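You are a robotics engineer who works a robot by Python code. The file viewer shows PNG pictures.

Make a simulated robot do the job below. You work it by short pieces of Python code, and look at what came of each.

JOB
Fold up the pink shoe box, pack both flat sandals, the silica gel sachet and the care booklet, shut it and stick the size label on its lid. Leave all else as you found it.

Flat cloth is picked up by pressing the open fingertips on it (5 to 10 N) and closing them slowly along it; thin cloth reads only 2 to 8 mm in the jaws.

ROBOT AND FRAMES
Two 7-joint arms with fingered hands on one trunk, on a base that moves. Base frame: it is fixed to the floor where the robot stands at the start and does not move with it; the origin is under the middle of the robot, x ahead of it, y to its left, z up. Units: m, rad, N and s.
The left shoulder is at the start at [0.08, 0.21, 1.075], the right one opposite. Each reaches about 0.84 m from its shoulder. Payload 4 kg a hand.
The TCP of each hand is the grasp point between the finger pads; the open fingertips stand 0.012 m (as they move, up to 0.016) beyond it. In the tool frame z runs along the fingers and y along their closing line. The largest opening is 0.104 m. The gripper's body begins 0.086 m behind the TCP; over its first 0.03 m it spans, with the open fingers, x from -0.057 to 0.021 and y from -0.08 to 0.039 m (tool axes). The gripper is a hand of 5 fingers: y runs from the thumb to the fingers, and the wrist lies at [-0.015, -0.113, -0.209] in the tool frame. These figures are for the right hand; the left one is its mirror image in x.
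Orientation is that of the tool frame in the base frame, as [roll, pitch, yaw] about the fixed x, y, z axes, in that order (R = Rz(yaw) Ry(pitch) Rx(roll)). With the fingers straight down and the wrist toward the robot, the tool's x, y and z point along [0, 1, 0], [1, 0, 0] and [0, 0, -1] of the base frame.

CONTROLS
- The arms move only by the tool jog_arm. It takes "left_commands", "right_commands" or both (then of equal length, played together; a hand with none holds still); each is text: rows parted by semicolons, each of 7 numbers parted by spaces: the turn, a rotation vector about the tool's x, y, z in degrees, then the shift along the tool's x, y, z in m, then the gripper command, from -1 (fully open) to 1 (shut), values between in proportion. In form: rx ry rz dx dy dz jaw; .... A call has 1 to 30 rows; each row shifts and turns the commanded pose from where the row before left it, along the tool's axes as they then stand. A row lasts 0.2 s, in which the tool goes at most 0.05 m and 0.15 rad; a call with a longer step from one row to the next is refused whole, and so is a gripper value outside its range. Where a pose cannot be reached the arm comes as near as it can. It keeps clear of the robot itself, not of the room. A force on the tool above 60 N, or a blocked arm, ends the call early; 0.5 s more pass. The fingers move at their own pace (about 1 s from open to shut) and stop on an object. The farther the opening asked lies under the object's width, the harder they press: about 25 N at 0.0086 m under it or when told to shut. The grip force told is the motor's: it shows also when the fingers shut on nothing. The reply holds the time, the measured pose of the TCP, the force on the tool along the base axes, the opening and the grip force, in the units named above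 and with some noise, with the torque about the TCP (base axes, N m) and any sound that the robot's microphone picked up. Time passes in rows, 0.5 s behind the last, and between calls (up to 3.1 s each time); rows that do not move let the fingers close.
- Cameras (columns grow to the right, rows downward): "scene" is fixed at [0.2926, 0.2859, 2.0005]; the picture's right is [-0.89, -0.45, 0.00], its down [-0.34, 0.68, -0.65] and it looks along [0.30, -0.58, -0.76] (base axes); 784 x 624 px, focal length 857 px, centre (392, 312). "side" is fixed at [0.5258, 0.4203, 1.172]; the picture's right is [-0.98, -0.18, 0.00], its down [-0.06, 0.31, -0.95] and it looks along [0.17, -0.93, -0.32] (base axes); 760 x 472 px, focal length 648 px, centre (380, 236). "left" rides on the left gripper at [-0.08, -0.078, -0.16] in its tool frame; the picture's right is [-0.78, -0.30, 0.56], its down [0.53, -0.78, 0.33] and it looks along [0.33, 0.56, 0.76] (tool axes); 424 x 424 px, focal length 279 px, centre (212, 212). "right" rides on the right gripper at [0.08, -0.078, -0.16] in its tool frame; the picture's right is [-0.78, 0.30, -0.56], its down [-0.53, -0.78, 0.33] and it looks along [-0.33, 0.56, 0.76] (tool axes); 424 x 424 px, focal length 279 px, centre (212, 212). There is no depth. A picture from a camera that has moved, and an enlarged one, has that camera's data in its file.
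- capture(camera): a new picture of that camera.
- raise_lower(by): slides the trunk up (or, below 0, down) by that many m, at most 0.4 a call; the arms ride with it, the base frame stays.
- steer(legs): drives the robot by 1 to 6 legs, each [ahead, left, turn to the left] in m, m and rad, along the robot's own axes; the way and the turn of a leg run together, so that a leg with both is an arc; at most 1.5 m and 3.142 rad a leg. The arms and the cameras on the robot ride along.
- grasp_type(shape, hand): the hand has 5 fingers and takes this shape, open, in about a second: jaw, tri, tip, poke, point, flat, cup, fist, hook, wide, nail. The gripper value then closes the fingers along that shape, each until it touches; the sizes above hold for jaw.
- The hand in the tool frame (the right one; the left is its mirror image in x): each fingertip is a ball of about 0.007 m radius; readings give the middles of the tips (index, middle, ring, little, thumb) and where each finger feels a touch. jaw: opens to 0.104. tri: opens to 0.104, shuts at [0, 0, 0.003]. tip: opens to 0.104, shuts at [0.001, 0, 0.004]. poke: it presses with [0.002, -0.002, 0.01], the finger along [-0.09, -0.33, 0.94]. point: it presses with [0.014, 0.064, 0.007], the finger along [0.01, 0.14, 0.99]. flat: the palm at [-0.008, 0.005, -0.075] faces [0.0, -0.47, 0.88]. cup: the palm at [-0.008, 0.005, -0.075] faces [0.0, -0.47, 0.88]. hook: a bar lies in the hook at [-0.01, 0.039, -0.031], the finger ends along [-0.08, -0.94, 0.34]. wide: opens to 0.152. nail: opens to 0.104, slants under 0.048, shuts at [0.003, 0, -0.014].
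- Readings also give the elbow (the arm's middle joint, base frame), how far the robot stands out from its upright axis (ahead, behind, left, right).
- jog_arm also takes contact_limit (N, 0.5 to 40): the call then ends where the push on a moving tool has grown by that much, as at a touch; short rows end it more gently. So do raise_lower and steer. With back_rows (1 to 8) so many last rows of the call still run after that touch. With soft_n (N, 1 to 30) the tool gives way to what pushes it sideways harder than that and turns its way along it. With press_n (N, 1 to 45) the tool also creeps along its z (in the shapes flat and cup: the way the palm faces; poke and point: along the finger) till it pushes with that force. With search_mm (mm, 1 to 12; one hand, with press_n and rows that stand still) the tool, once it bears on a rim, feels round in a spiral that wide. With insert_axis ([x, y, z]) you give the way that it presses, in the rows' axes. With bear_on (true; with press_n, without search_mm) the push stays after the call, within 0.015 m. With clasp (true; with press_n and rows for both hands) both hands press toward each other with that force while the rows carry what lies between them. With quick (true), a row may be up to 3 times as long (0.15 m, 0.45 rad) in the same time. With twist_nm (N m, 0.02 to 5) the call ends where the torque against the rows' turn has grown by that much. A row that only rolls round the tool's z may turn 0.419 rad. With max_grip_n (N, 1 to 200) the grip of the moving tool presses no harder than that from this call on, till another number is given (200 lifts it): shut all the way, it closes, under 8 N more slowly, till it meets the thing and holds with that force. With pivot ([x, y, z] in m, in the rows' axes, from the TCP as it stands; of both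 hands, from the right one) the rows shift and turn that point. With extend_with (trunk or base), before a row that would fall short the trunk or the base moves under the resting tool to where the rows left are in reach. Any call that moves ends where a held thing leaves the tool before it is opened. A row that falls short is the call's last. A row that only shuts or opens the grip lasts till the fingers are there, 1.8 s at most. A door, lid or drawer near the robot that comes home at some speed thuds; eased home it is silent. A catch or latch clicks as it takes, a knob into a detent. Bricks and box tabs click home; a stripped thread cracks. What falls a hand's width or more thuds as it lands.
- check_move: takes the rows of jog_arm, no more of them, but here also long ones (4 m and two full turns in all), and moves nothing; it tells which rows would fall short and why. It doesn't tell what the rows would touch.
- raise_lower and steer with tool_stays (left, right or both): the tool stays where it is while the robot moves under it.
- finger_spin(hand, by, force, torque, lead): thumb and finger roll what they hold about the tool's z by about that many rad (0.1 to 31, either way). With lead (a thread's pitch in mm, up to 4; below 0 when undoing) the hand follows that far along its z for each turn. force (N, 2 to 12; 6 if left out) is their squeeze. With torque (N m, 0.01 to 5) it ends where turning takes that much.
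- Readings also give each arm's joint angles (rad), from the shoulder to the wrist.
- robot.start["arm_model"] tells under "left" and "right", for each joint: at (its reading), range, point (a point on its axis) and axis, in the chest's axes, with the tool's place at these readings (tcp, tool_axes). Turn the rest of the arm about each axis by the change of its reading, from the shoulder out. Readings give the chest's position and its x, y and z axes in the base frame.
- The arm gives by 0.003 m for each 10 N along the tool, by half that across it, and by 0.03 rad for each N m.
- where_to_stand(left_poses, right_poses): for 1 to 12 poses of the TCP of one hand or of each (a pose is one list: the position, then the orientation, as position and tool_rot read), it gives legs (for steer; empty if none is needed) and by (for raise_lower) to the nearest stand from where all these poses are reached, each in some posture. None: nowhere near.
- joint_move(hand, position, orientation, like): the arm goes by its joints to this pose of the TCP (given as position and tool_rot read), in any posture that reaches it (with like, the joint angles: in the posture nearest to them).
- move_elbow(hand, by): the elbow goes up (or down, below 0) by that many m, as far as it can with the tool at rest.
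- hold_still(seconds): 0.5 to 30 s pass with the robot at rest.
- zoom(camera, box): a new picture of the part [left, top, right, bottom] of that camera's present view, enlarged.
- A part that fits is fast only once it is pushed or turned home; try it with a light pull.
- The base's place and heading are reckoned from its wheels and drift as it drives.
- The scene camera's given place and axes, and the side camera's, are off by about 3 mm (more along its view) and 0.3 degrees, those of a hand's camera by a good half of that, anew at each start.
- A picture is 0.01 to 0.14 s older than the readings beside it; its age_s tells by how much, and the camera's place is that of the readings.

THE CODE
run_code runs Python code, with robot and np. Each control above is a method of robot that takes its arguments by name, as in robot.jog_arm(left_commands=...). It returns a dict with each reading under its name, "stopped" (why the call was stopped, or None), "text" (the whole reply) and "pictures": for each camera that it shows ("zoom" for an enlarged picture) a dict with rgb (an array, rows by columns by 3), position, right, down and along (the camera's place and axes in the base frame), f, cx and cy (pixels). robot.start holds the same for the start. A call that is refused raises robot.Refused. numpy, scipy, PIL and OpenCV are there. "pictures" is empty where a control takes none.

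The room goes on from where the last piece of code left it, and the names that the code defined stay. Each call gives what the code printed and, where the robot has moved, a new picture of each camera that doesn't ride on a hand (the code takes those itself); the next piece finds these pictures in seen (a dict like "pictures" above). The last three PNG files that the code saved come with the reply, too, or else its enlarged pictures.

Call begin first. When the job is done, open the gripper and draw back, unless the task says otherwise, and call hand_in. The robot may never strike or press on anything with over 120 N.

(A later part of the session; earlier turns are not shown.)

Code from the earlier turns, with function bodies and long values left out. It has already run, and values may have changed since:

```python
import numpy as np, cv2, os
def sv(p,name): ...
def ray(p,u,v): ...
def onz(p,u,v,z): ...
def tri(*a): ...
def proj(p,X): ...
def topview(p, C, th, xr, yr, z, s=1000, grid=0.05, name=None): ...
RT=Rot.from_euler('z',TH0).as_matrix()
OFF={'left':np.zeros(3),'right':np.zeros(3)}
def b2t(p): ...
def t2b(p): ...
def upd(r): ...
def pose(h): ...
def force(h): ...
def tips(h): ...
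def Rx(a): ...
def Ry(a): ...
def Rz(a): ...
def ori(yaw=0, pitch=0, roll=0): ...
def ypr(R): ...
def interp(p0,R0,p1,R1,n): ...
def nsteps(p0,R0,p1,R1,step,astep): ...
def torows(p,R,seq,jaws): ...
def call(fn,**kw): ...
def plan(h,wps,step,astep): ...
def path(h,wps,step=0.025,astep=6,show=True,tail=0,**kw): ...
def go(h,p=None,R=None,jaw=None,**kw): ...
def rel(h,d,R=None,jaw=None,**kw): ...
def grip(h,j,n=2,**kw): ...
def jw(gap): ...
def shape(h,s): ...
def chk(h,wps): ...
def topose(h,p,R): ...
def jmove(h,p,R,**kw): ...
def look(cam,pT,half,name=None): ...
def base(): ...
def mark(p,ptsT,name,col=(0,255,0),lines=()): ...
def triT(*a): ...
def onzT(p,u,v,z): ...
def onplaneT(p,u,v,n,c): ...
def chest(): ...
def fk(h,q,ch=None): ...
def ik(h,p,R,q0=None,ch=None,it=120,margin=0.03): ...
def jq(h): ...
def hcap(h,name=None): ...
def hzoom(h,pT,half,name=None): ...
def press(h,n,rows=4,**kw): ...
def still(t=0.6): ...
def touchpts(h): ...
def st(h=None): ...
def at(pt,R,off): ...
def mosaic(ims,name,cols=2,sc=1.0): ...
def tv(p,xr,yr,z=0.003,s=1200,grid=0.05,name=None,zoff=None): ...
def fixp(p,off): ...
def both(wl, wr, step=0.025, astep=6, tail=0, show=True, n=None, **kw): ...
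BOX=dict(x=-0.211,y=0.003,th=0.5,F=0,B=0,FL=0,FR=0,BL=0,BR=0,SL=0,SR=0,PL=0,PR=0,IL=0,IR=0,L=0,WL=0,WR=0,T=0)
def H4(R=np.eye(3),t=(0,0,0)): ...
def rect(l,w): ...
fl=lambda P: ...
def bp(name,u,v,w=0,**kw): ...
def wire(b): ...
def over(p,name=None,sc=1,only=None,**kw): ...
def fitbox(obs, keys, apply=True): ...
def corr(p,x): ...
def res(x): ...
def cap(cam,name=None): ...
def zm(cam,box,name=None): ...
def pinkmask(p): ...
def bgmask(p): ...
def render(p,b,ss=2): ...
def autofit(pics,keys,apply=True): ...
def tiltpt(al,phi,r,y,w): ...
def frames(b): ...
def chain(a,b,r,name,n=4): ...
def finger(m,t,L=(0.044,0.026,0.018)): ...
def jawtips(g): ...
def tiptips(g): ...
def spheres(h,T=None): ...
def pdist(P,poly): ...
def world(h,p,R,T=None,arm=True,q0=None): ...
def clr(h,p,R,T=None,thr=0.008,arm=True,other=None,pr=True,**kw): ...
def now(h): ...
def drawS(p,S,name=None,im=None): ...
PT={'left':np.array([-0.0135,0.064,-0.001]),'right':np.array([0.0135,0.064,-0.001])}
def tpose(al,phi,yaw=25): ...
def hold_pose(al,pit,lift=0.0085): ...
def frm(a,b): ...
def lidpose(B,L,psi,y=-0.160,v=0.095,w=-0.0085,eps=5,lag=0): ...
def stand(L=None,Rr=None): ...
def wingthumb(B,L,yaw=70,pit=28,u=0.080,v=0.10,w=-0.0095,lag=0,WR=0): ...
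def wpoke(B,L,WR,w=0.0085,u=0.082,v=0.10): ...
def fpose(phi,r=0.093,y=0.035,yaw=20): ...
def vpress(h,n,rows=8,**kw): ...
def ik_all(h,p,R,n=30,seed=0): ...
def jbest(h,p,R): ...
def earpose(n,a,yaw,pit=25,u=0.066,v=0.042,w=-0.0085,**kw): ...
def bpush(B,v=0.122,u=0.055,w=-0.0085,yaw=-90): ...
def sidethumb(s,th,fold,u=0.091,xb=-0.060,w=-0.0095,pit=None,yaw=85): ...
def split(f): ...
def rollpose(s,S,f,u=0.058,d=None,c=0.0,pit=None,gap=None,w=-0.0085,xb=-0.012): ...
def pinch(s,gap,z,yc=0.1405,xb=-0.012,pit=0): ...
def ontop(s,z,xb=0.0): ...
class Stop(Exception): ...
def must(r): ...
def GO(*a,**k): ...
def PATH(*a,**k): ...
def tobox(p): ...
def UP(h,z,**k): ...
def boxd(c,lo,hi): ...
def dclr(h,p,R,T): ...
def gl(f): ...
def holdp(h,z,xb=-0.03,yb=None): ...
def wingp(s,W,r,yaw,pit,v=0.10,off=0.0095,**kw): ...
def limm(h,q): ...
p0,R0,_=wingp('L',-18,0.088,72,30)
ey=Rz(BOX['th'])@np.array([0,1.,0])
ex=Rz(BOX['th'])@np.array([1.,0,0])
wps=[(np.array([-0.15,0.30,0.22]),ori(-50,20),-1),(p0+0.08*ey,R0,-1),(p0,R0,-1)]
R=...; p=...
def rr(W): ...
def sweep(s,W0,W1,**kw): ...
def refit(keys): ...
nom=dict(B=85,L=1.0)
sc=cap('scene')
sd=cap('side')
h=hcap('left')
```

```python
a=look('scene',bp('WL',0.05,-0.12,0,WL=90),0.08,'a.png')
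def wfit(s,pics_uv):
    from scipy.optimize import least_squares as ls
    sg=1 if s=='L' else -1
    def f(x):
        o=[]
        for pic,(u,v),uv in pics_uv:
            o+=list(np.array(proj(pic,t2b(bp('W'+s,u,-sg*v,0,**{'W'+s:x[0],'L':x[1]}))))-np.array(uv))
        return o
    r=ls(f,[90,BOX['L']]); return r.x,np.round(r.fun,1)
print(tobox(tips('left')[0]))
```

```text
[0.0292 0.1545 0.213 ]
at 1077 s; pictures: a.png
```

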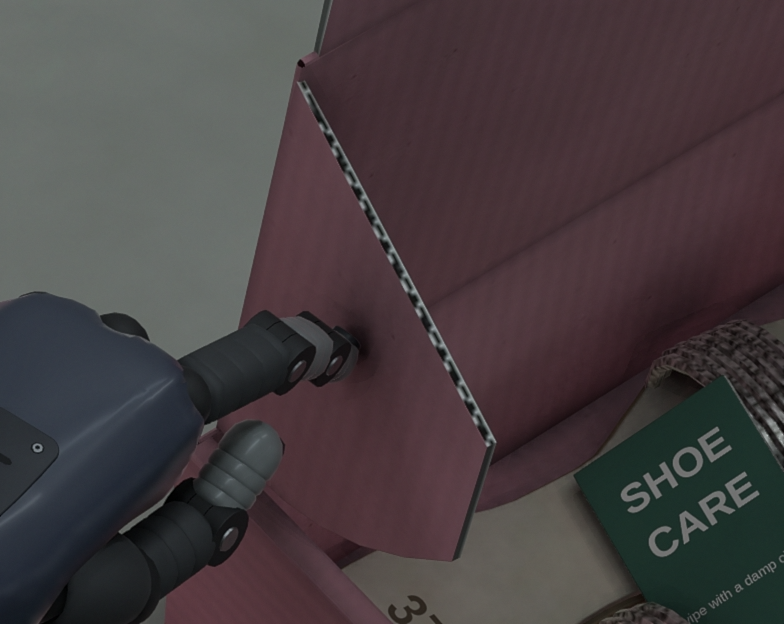

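```python
print(wfit('L',[(a,(0.098,0.131),(491,443)),(a,(0.098,0.075),(457,560)),(a,(0,0.165),(303,83))]))
p,R=pose('left')
r=go('left',p-0.016*ey-0.002*ex,R,-1,step=0.004,tail=3)
a=look('scene',bp('WL',0.05,-0.12,0,WL=90),0.08,'a.png')
h=hcap('left','b.png')
```

```text
(array([84.8174, 10.237 ]), array([ 2.8,  4.1, -2.9, -4.3, -1.5, -1.1]))
left p [-0.0855  0.0961  0.1786] ypr [-79.7  30.3   0. ] F [0.5 1.8 0.4] m gap 0.096 gf 0.0 point {'I': array([-0.0934,  0.0327,  0.2086])}
at 1078 s; pictures: scene, side, a.png, b.png
```

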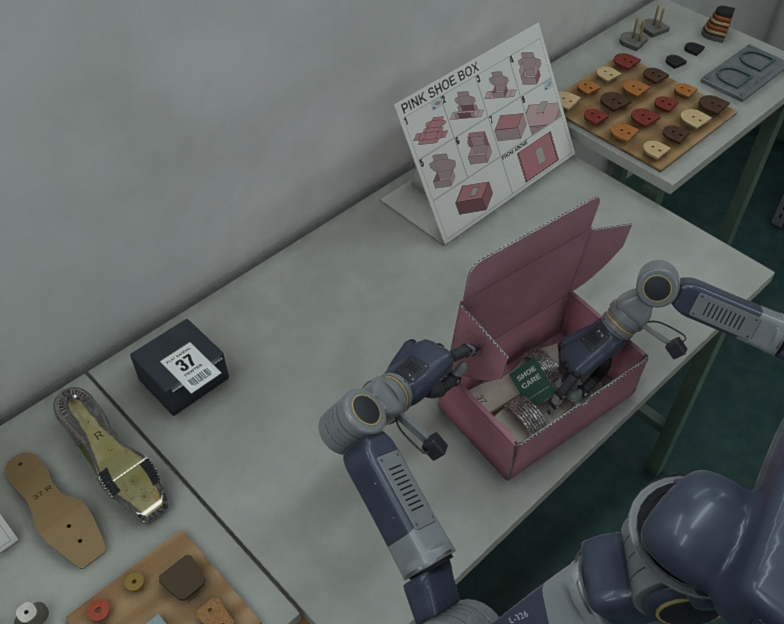

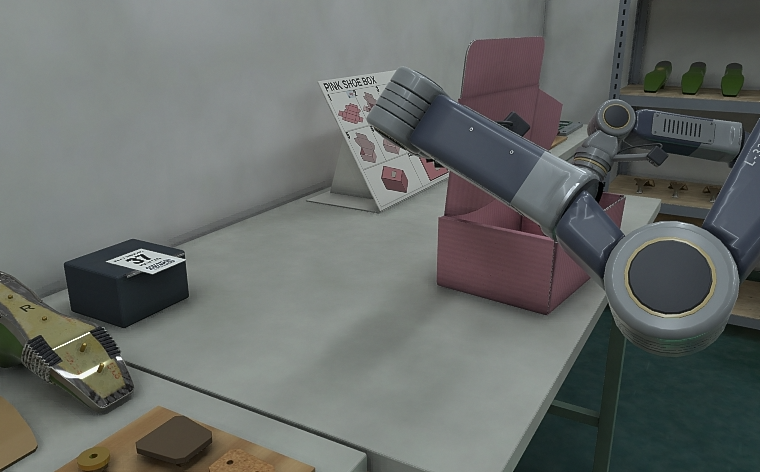

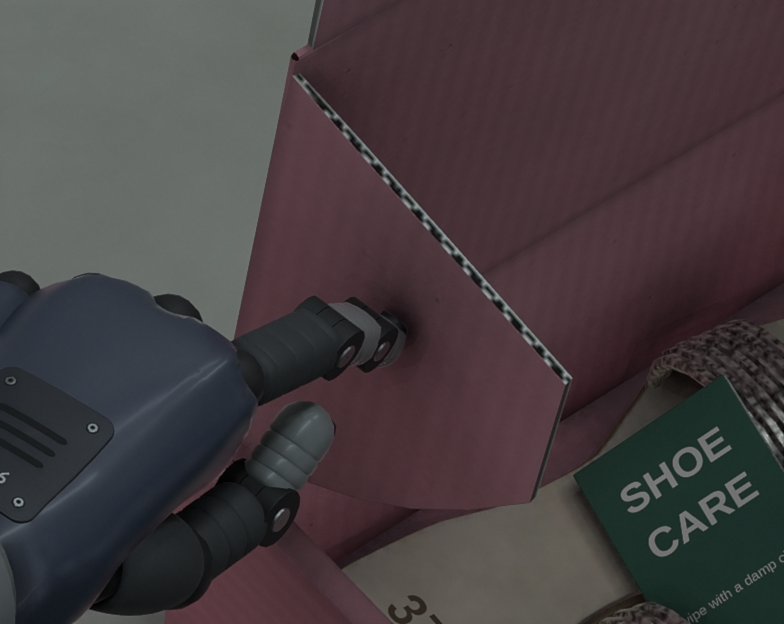

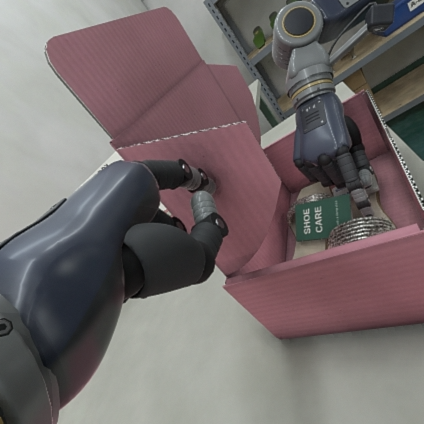

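```python
print(wfit('L',[(a,(0.098,0.131),(568,381)),(a,(0.098,0.075),(534,499)),(a,(0,0.165),(297,76))]))
p,R=pose('left')
r=go('left',p-0.016*ey+0.006*ex,R,-1,step=0.004,tail=3)
a=look('scene',bp('WL',0.05,-0.12,0,WL=90),0.08,'a.png')
p,R=pose('left')
r=go('left',p+0.06*ey+0.012*ex,R,-1,step=0.006,tail=3)
b=look('scene',bp('WL',0.05,-0.12,0,WL=90),0.08,'b.png')
h=hcap('left','c.png')
```

```text
(array([101.0931,   9.4718]), array([ 2.7,  2.6, -3.6, -3.4, -0.8, -0.1]))
left p [-0.0808  0.0795  0.1801] ypr [-79.7  30.2  -0. ] F [-0.   2.8  0.3] m gap 0.0001 gf 0.2 point {'I': array([-0.0804,  0.0165,  0.2105])}
left p [-0.0602  0.1364  0.1794] ypr [-79.8  30.    0.1] F [0.2 0.2 0.1] m gap 0.0961 gf 0.1 point
at 1083 s; pictures: scene, side, a.png, b.png, c.png
```

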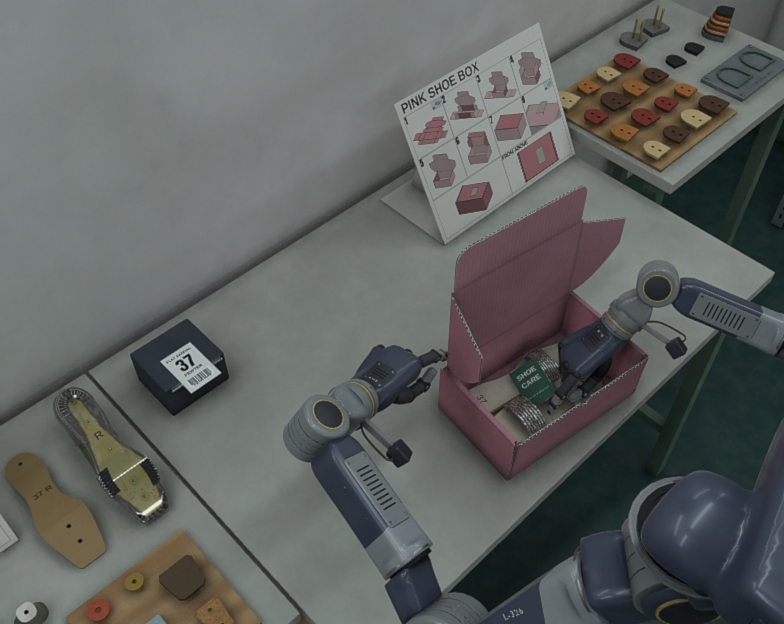

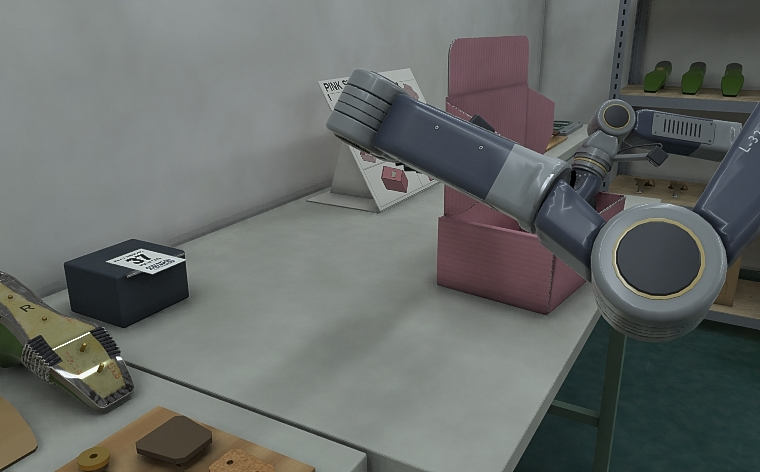

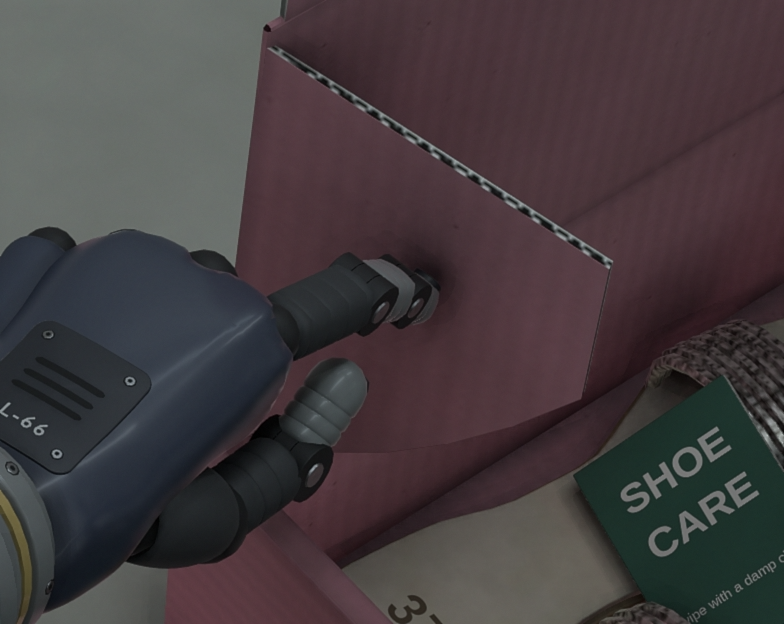

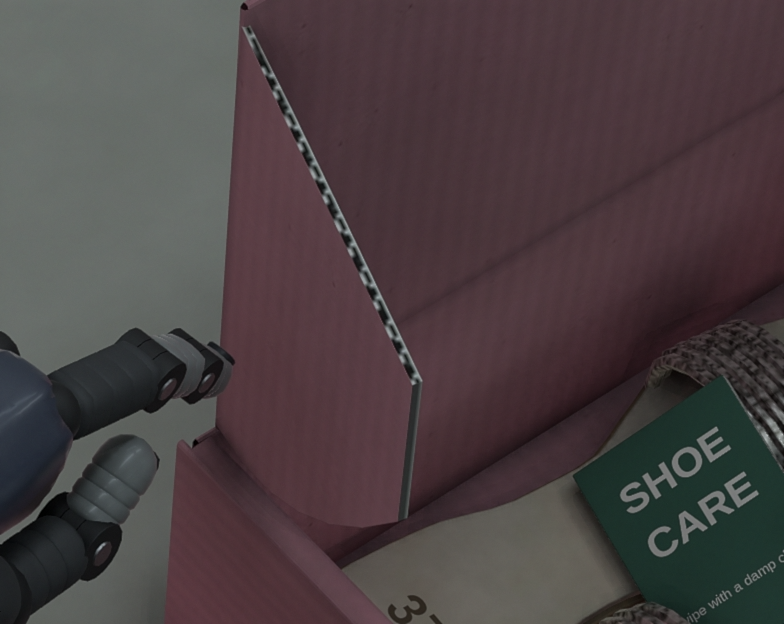

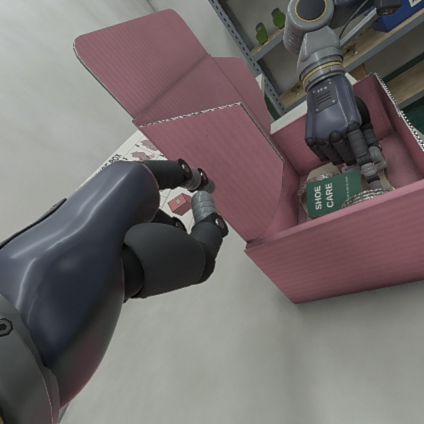

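```python
print(wfit('L',[(a,(0.098,0.131),(611,265)),(a,(0.098,0.075),(582,398)),(a,(0,0.165),(271,48))]))
x,_=wfit('L',[(b,(0.098,0.131),(416,382)),(b,(0.098,0.075),(403,518)),(b,(0,0.165),(247,27))]); print(x,_)
BOX.update(WL=x[0],L=x[1])
sc=cap('scene'); sd=cap('side')
autofit([sc,sd],['B','L','WR'])
def holdL(z,yaw=70):
    R=Rz(BOX['th'])@ori(-yaw,0); return (at(bp('base',-0.038,-0.015,z),R,PT['left']),R,-1)
for yaw in (80,70,60):
    p,R,_=holdL(0.022,yaw); print(ik('left',p,R)); clr('left',p,R,'point',thr=0.04)
    p,R,_=holdL(0.16,yaw); clr('left',p,R,'point',thr=0.04)
q=None
for W in (-18,20,50,90,120):
    p,R,_=wingp('R',W,rr(W),72,30); q,e=ik('right',p,R,q0=q); print(np.round(q,2),round(e,4))
```

```text
(array([118.736 ,   5.8609]), array([ 0.6,  3.8, -3. , -5. , -0.3,  0.4]))
[78.5599  2.4726] [ 2.9  2.4 -2.7 -1.7 -0.2 -2.8]
{'B': 88.0, 'L': 2.4726, 'WR': 9.25} 6852
(array([ 0.4143,  0.7819, -1.3031,  1.4522,  1.1553, -1.1634, -0.7082]), np.float64(1.701757725287923e-06))
l [-0.162 -0.039  0.022] [-87.6  -0.    0. ] wrist/WL:-15 fore/WL:-5 ring/WL:2 I3/base:14 I3/table:16 T0/IL:24 T0/PL:24 palm/PL:25 palm/IL:25 T0/F:27
l [-0.162 -0.039  0.16 ] [-87.6  -0.    0. ] palm/WL:40
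(array([ 0.4796,  0.7015, -1.3386,  1.5737,  0.9714, -1.1407, -0.4782]), np.float64(0.00015306575441284507))
l [-0.174 -0.038  0.022] [-77.6  -0.    0. ] T0/F:8 I3/base:14 T1/F:14 wrist/WL:14 I3/table:16 palm/F:20 T2/F:21 ring/WL:22 palm/PL:23 palm/IL:23
l [-0.174 -0.038  0.16 ] [-77.6  -0.    0. ] 
(array([ 0.5219,  0.6091, -1.3653,  1.6759,  0.7633, -1.1488, -0.2547]), np.float64(6.269761350095803e-05))
l [-0.185 -0.039  0.022] [-67.6  -0.    0. ] T0/F:-9 T1/F:-3 palm/F:8 T2/F:10 I3/base:14 I3/table:16 T3/F:18 palm/PL:24 palm/IL:24 knuck/F:24
l [-0.185 -0.039  0.16 ] [-67.6  -0.    0. ] 
[ 1.05  1.12 -0.93  0.78  1.98 -1.61 -1.51] 0.0
[ 1.24  1.01 -0.96  1.05  1.95 -1.63 -1.42] 0.0
[ 1.36  0.91 -0.99  1.28  1.92 -1.61 -1.33] 0.0001
[ 1.41  0.81 -1.05  1.5   1.86 -1.54 -1.21] 0.0001
[ 1.36  0.78 -1.08  1.56  1.82 -1.45 -1.15] 0.0
at 1083 s; pictures: none, as the robot has not moved
```

```python
p,R=pose('left')
pa=np.array([-0.0808,0.0795,0.1801])
PATH('left',[(pa+0.022*ey-0.008*ex,R,-1),(pa,R,-1),(pa-0.0055*ey+0.004*ex,R,-1)],step=0.005,tail=3)
a=look('scene',bp('WL',0.05,-0.12,0,WL=90),0.08,'a.png')
p,R=pose('left')
r=go('left',p+0.075*ey+0.005*ex,R,-1,step=0.006,tail=3)
b=look('scene',bp('WL',0.05,-0.12,0,WL=90),0.08,'b.png')
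def holdL(z,yaw=70,pit=0):
    R=Rz(BOX['th'])@ori(-yaw,pit); return (at(bp('base',-0.038,-0.015,z),R,PT['left']),R,-1)
for yaw,pit in [(72,0),(72,-10),(66,-10),(66,-15),(60,-15),(60,-20)]:
    p,R,_=holdL(0.022,yaw,pit); print(round(ik('left',p,R)[1],4),end=' '); clr('left',p,R,'point',thr=0.03,WL=86)
```

```text
left p [-0.0786  0.0747  0.1796] ypr [-79.7  30.1   0.1] F [-0.5  1.8 -0.3] m gap 0.0002 gf 0.0 point {'I': array([-0.0776,  0.0112,  0.2104])}
left p [-0.0632  0.1477  0.1803] ypr [-79.7  30.   -0.1] F [-0.4  0.2  0.3] m gap 0.0002 gf 0.0 point 
0.0001 l [-0.171 -0.038  0.022] [-79.6  -0.    0. ] wrist/WL:10 ring/WL:11 T0/F:12 I3/base:14 I3/table:16 T1/F:18 fore/WL:21 palm/F:23 T2/F:23 palm/PL:23
0.0 l [-0.171 -0.039  0.034] [-79.6 -10.    0. ] wrist/WL:-0 fore/WL:10 I3/base:14 I3/table:16 ring/WL:18 T0/F:23 T1/F:24 T2/F:27 T3/F:29
0.0 l [-0.178 -0.039  0.034] [-73.6 -10.    0. ] wrist/WL:13 I3/base:14 T0/F:15 I3/table:16 T1/F:17 T2/F:21 fore/WL:24 T3/F:25 ring/WL:27 palm/F:28
0.0001 l [-0.178 -0.04   0.039] [-73.6 -15.   -0. ] I3/base:14 I3/table:16 wrist/WL:17 T1/F:20 T0/F:23 T2/F:24 T3/F:27 fore/WL:28
0.0 l [-0.184 -0.041  0.039] [-67.6 -15.   -0. ] I3/base:14 T1/F:14 I3/table:16 T0/F:18 T2/F:19 T3/F:24 wrist/WL:28 palm/F:30
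0.0 l [-0.184 -0.043  0.044] [-67.6 -20.    0. ] I3/base:14 I3/table:16 T1/F:19 T2/F:23 T0/F:26 T3/F:26
at 1090 s; pictures: scene, side, a.png, b.png
```

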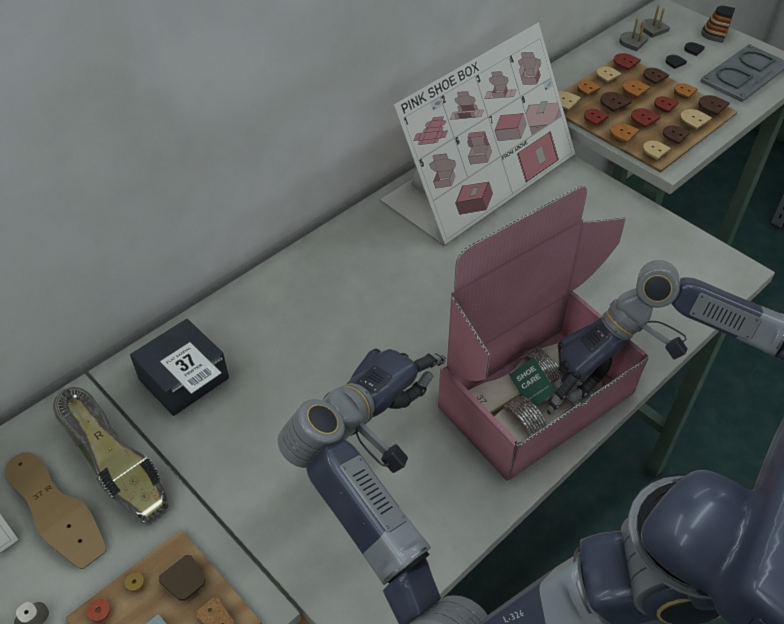

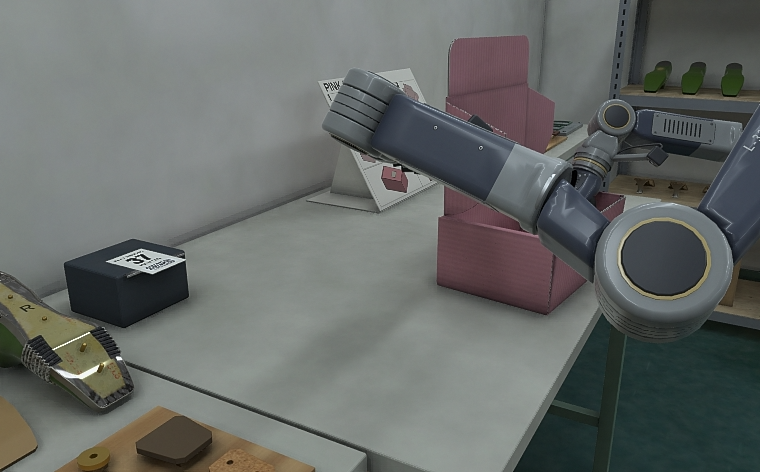

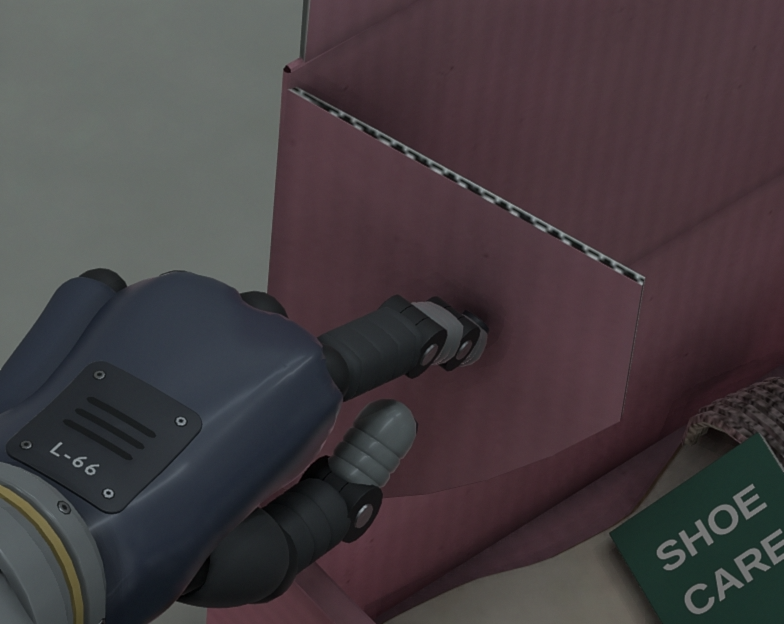

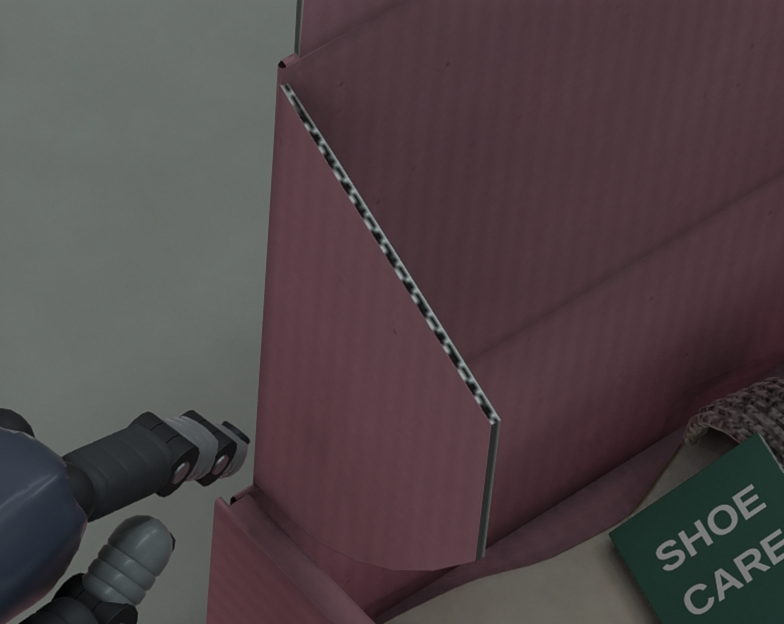

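```python
print(wfit('L',[(a,(0.098,0.131),(644,281)),(a,(0.098,0.075),(621,421)),(a,(0,0.165),(292,89))]))
x,_=wfit('L',[(b,(0.098,0.131),(495,422)),(b,(0.098,0.075),(480,558)),(b,(0,0.165),(285,87))]); print(x,_)
BOX.update(WL=x[0])
st('right')
must(rel('right',np.array([0,0,0.012]),step=0.003))
UP('right',0.17)
PATH('right',[(np.array([-0.22,-0.33,0.2]),ori(60,10),-1),(np.array([-0.17,-0.47,0.19]),Rz(BOX['th'])@ori(65,25),-1)])
p,R=pose('left')
hl=holdL(0.17,60,-20)
wps=[(p+0.05*ey-0.08*ex,R,-1),(np.array([-0.24,0.12,0.21]),Rz(BOX['th'])@ori(-60,0),-1),hl]
for p_,R_,j in wps: clr('left',p_,R_,'point',thr=0.04)
PATH('left',wps)
sc=cap('scene'); sd=cap('side')
autofit([sc,sd],['x','y','th','L','WR'])
h=hcap('left'); over(h,'b.png',sc=2,only=['base','F','B','SL','SR','IL','IR','WL','WR'])
```

```text
(array([122.6394,   3.4612]), array([ 0.6,  4.1, -2.9, -5. , -0.4,  0.3]))
[85.6082  2.5669] [ 2.8  2.8 -2.3 -1.7  0.3 -3.9]
right p [-0.1765 -0.1436  0.0164] ypr [72.4  2.7  0.3] F [-0.5 -1.4 15.9] m gap 0.0 gf 0.0 point {'I': array([-0.1715, -0.0759,  0.0151])}
right p [-0.1764 -0.1445  0.0211] ypr [72.4  0.6  0. ] F [0.4 1.4 1.1]  gap 0.0961 gf 0.0 point {'I': array([-0.1726, -0.0838,  0.0134])}
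right p [-0.1772 -0.1455  0.1696] ypr [72.5  0.2  0.1] F [ 0.6  0.3 -0.1]  gap 0.0 gf 0.0 point 
right p [-0.167  -0.4727  0.1891] ypr [57.5 25.  -0.1] F [ 0.4  0.3 -0.9]  gap 0.0 gf 0.0 point 
l [-0.135  0.207  0.181] [-79.7  30.   -0.1] 
l [-0.24  0.12  0.21] [-67.6  -0.    0. ] 
l [-0.184 -0.043  0.192] [-67.6 -20.    0. ] 
left p [-0.1839 -0.0428  0.1941] ypr [-67.5 -20.1   0.1] F [ 0.1 -0.5  0.1]  gap 0.0002 gf 0.1 point 
{'x': -0.1333, 'y': -0.0935, 'th': -7.5625, 'L': 2.7226, 'WR': 5.25} 10006
at 1101 s; pictures: scene, side, b.png
```

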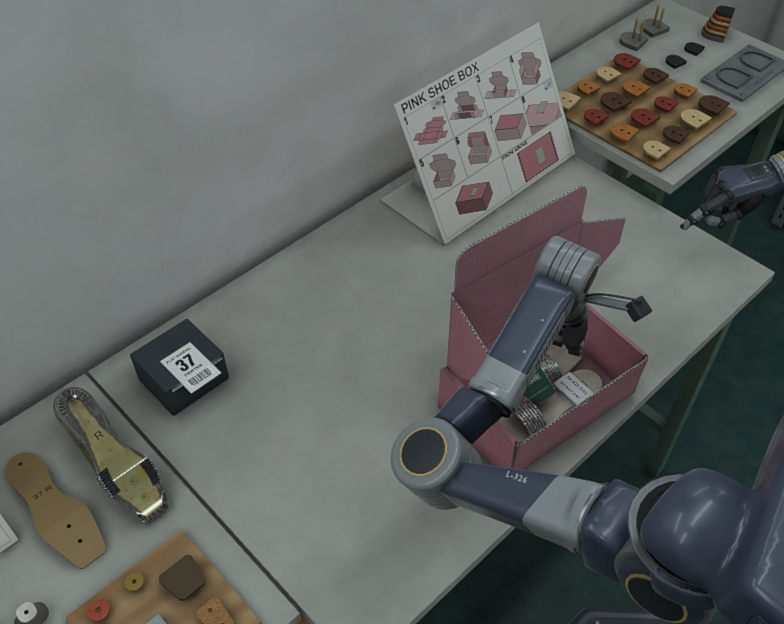

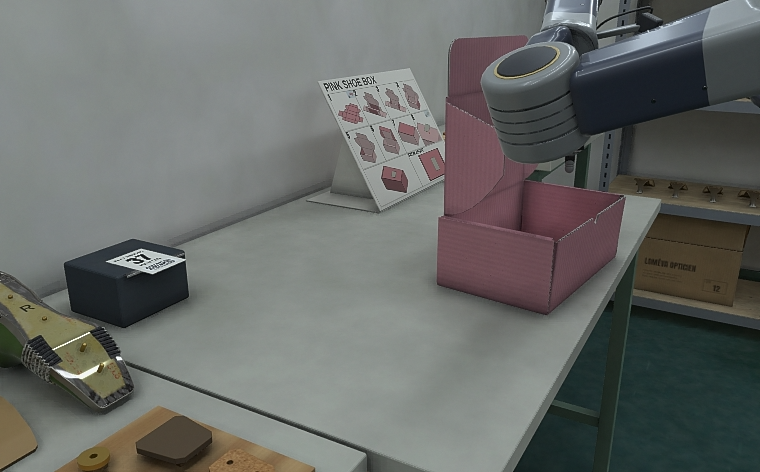

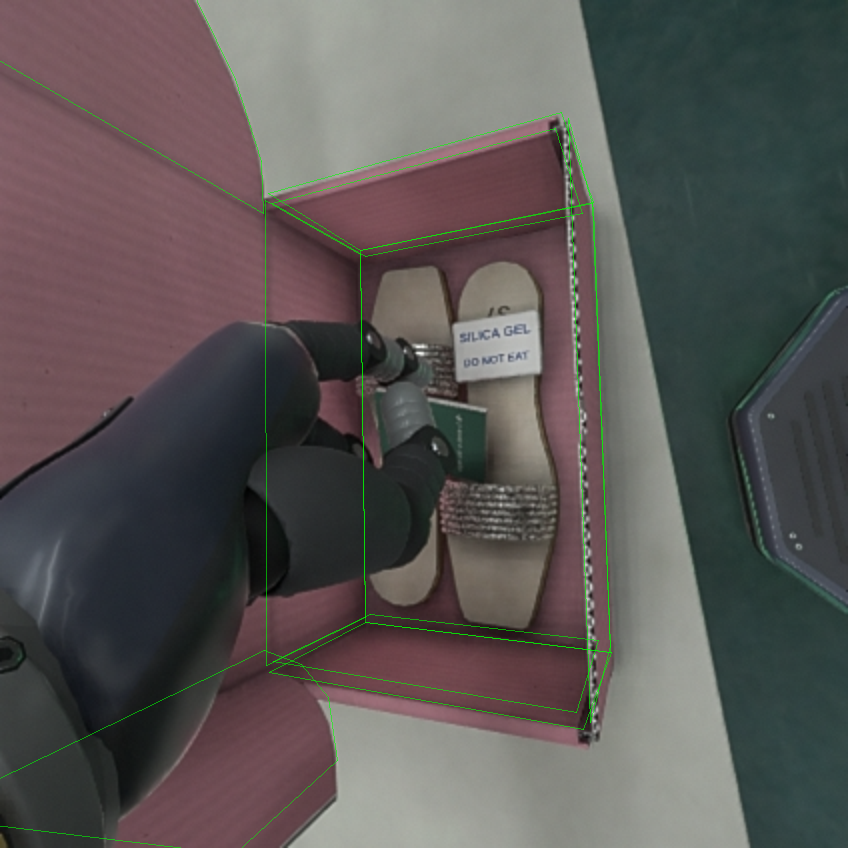

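```python
from scipy.optimize import least_squares as lsq
def calib(hn,pic,obs,apply=True):
    def f(d):
        P=dict(pic); P['position']=np.array(pic['position'])+RT@d
        return np.concatenate([np.array(proj(P,t2b(X)))-np.array(uv) for X,uv in obs])
    r=lsq(f,np.zeros(3)); print('true-believed',r.x,np.round(r.fun,1))
    if apply: OFF[hn]=OFF[hn]-r.x; print(OFF)
print(tobox(bp('F',0.1065,0.14,0)),tobox(bp('F',0.1065,-0.14,0)))
FLc,FRc=sorted([bp('F',0.1065,0.14,0),bp('F',0.1065,-0.14,0)],key=lambda p:-p[1])
calib('left',h,[(FLc,(595/2,742/2)),(FRc,(566/2,122/2)),(bp('WR',0,0.002,0),(265/2,210/2)),(bp('WL',0.098,-0.075,0),(336/2,799/2))])
GO('left',*holdL(0.05,60,-20),step=0.012,contact_limit=3)
h=hcap('left'); over(h,'b.png',sc=2,only=['base','F','B','SL','SR','IL','IR','WL','WR'])
mark(h,[t2b(holdL(0.02,60,-20)[0]+holdL(0.02,60,-20)[1]@PT['left'])],'a.png') if False else None
t=tv(h,(-0.22,-0.08),(-0.16,-0.02),z=0.016,s=4000,grid=0.01,name='a.png'); print(tips('left')[0])
```

```text
[-0.0922 -0.14    0.1079] [-0.0922  0.14    0.1079]
true-believed [ 0.0025 -0.0068 -0.008 ] [ 0.8  2.7  3.5 -0.9 -3.3  3.9 -1.5 -4.1]
{'left': array([ 0.0025, -0.0072,  0.002 ]), 'right': array([ 0.005 , -0.014 , -0.0065])}
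left p [-0.1838 -0.0415  0.0691] ypr [-67.5 -20.1   0.1] F [-0.1 -0.8  0.2]  gap 0.0002 gf 0.1 point 
[-0.1743 -0.1016  0.0464]
at 1106 s; pictures: scene, side, b.png, a.png
```

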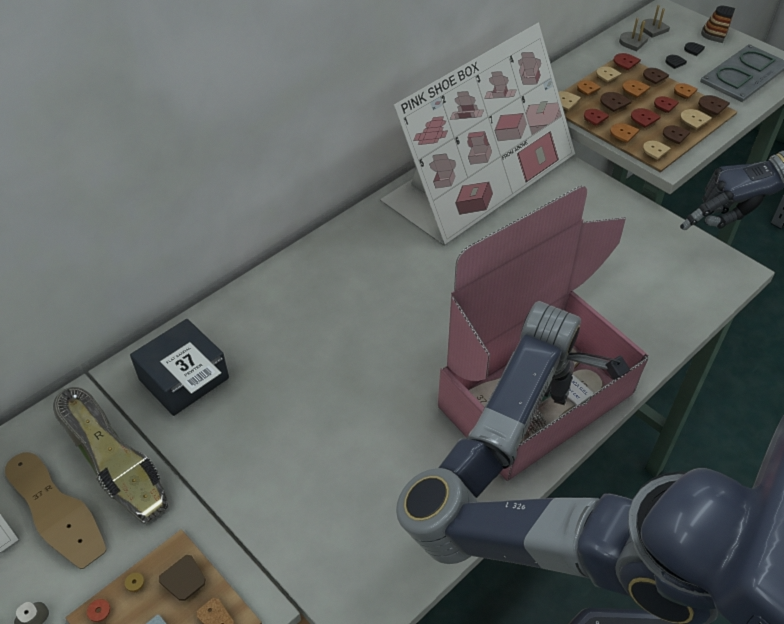

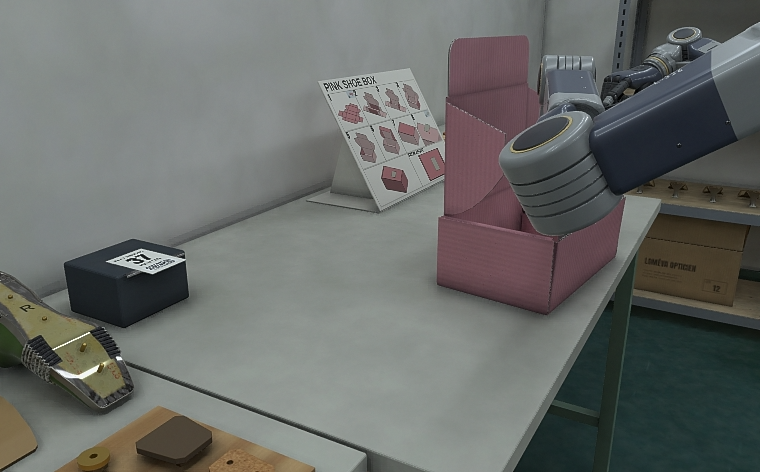

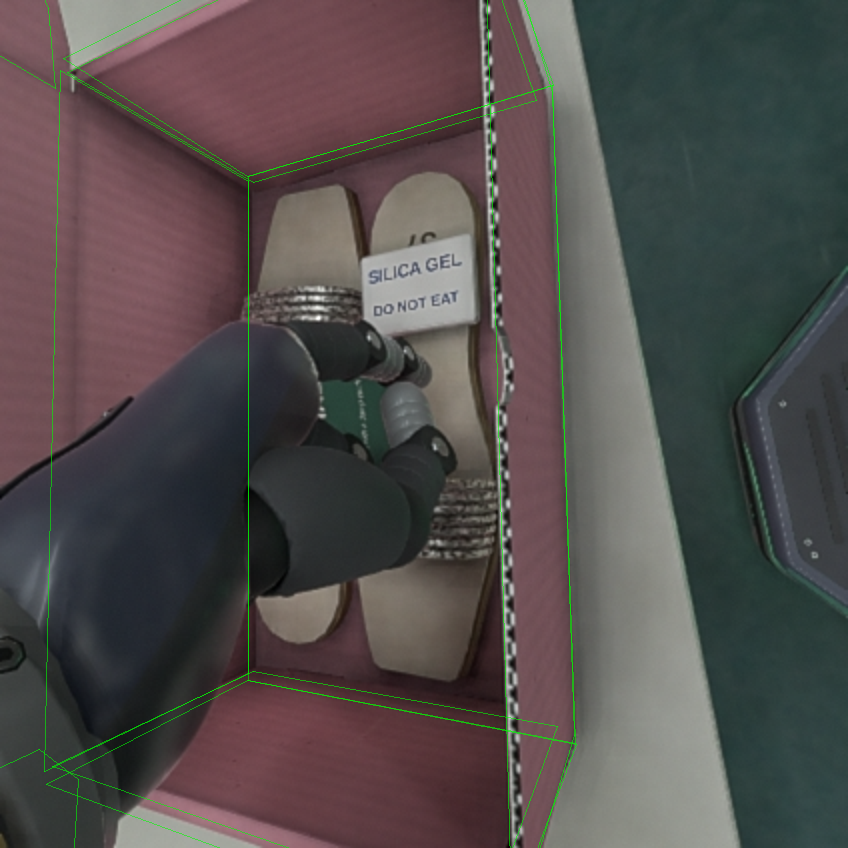

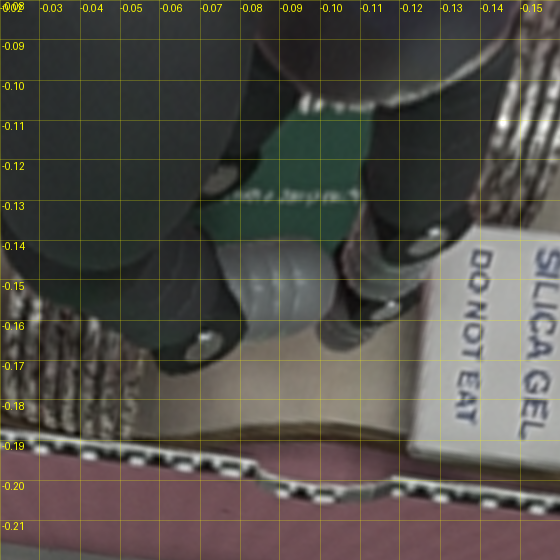

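```python
OFF['left']=np.array([0.0035,-0.008,-0.005])
p,R,_=holdL(0.012,60,-20)
r=go('left',p+0.002*ex+0.004*ey,R,-1,step=0.004,contact_limit=3)
r=vpress('left',16,10,bear_on=True)
nom=dict(B=86.5,L=2.5)
p0,R0,_=wingp('R',-12,0.088,72,30,**nom)
wps=[(p0-0.07*ey,R0,-1),(p0,R0,-1)]
for p,R,j in wps: clr('right',p,R,'point',thr=0.04)
PATH('right',wps,step=0.02,tail=2)
h=hcap('right'); over(h,'b.png',sc=2,only=['WR','L','SR','B'])
```

```text
>> stopped in row 11 (left hand): the force on the tool changed by as much as was asked; the commanded pose now lies on the row's line, as far along as the tool got
left p [-0.1817 -0.0396  0.0413] ypr [-67.7 -19.9  -0.2] F [ 0.7 -0.1 -0.2]  gap 0.0958 gf 0.1 point 
left p [-0.1813 -0.0393  0.0397] ypr [-68.  -17.9  -0.4] F [-2.  3. 15.] m gap 0.0 gf 0.1 point {'I': array([-0.1674, -0.1016,  0.0136])}
r [-0.059 -0.448  0.174] [64.4 30.  -0. ] 
r [-0.05  -0.378  0.174] [64.4 30.  -0. ] T3/WR:23 I2/WR:29 I1/WR:29 I3/WR:31 T2/WR:36
right p [-0.049  -0.3787  0.1756] ypr [64.2 30.  -0.1] F [ 0.1 -0.2  0. ] m gap 0.0 gf 0.1 point
at 1114 s; pictures: scene, side, b.png
```

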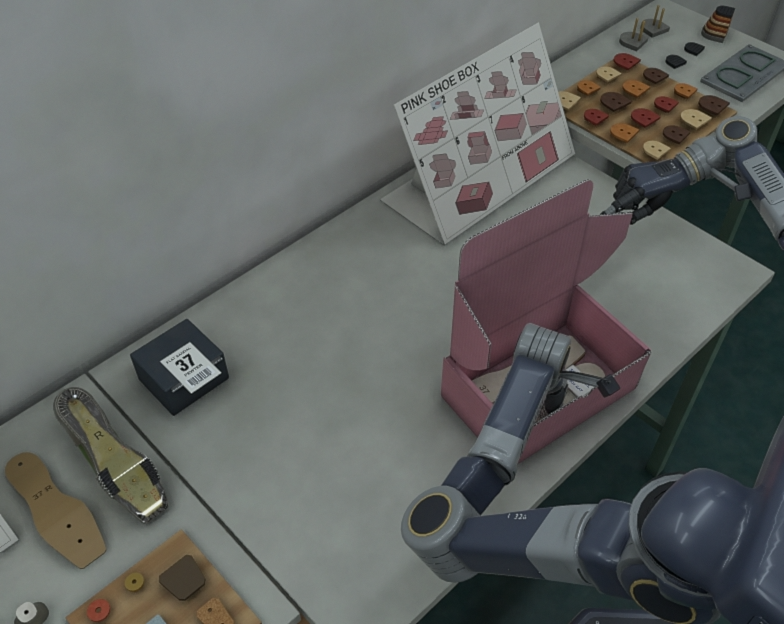

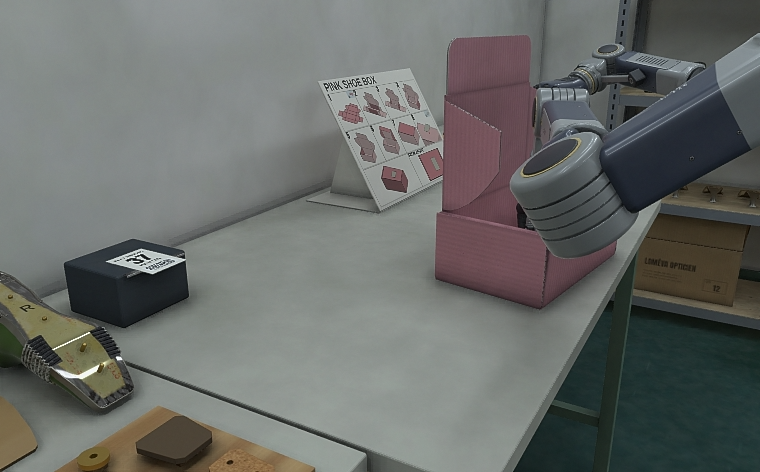

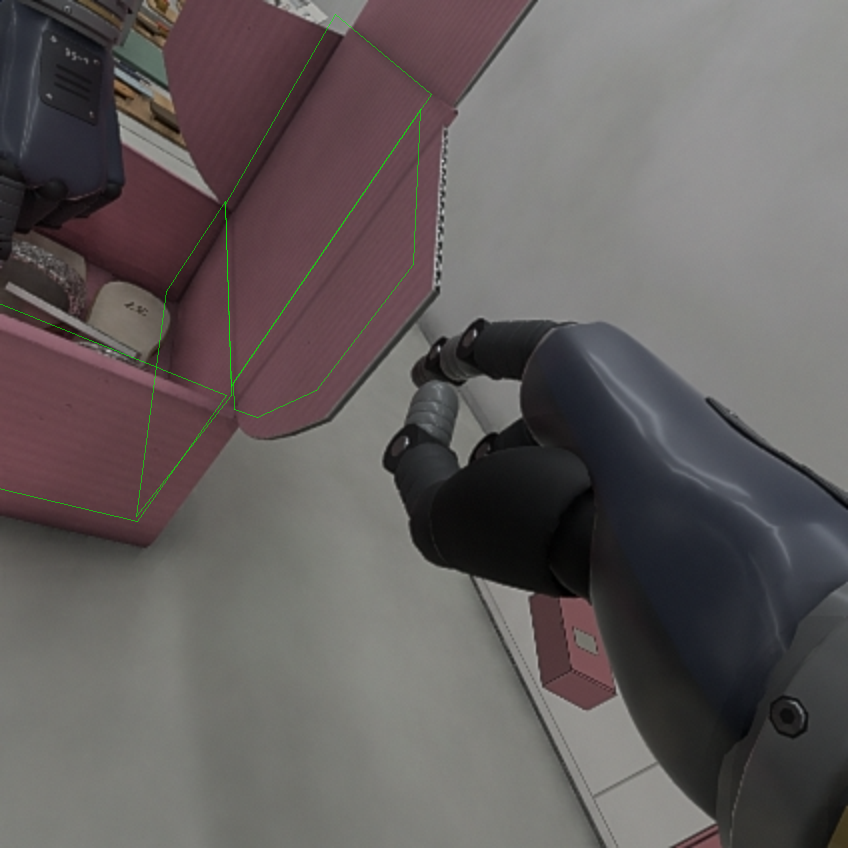

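```python
r=call('hold_still',seconds=1); st('left'); print(b2t(np.array(r['left_elbow'])))
sc=cap('scene'); sd=cap('side')
BOX['y']-=0.012
autofit([sc,sd],['x','y','th','L','WR'])
over(sc,'a.png')
h=hcap('left'); over(h,'b.png',sc=2,only=['base','F','B','SL','SR','IL','IR','WL','WR'])
h=hcap('right'); over(h,'c.png',sc=2,only=['WR','L','SR','B','WL'])
p,R=pose('left'); clr('left',p,R,'point',thr=0.04)
```

```text
left p [-0.1779 -0.0445  0.036 ] ypr [-67.4 -17.   -0.1] F [ 3.4 -3.3 14.6] m gap 0.0 gf 0.0 point {'I': array([-0.1608, -0.1161,  0.0129])}
[-0.2754  0.2823  0.226 ]
{'x': -0.1261, 'y': -0.1095, 'th': -9.375, 'L': 2.9726, 'WR': 8.25} 7887
l [-0.178 -0.045  0.036] [-67.4 -17.   -0.1] I3/base:8 I3/table:11 T1/F:11 T0/F:14 T2/F:16 T3/F:21 I2/base:25 palm/F:26 wrist/WL:28 I2/table:28
at 1115 s; pictures: scene, side, a.png, b.png, c.png
```

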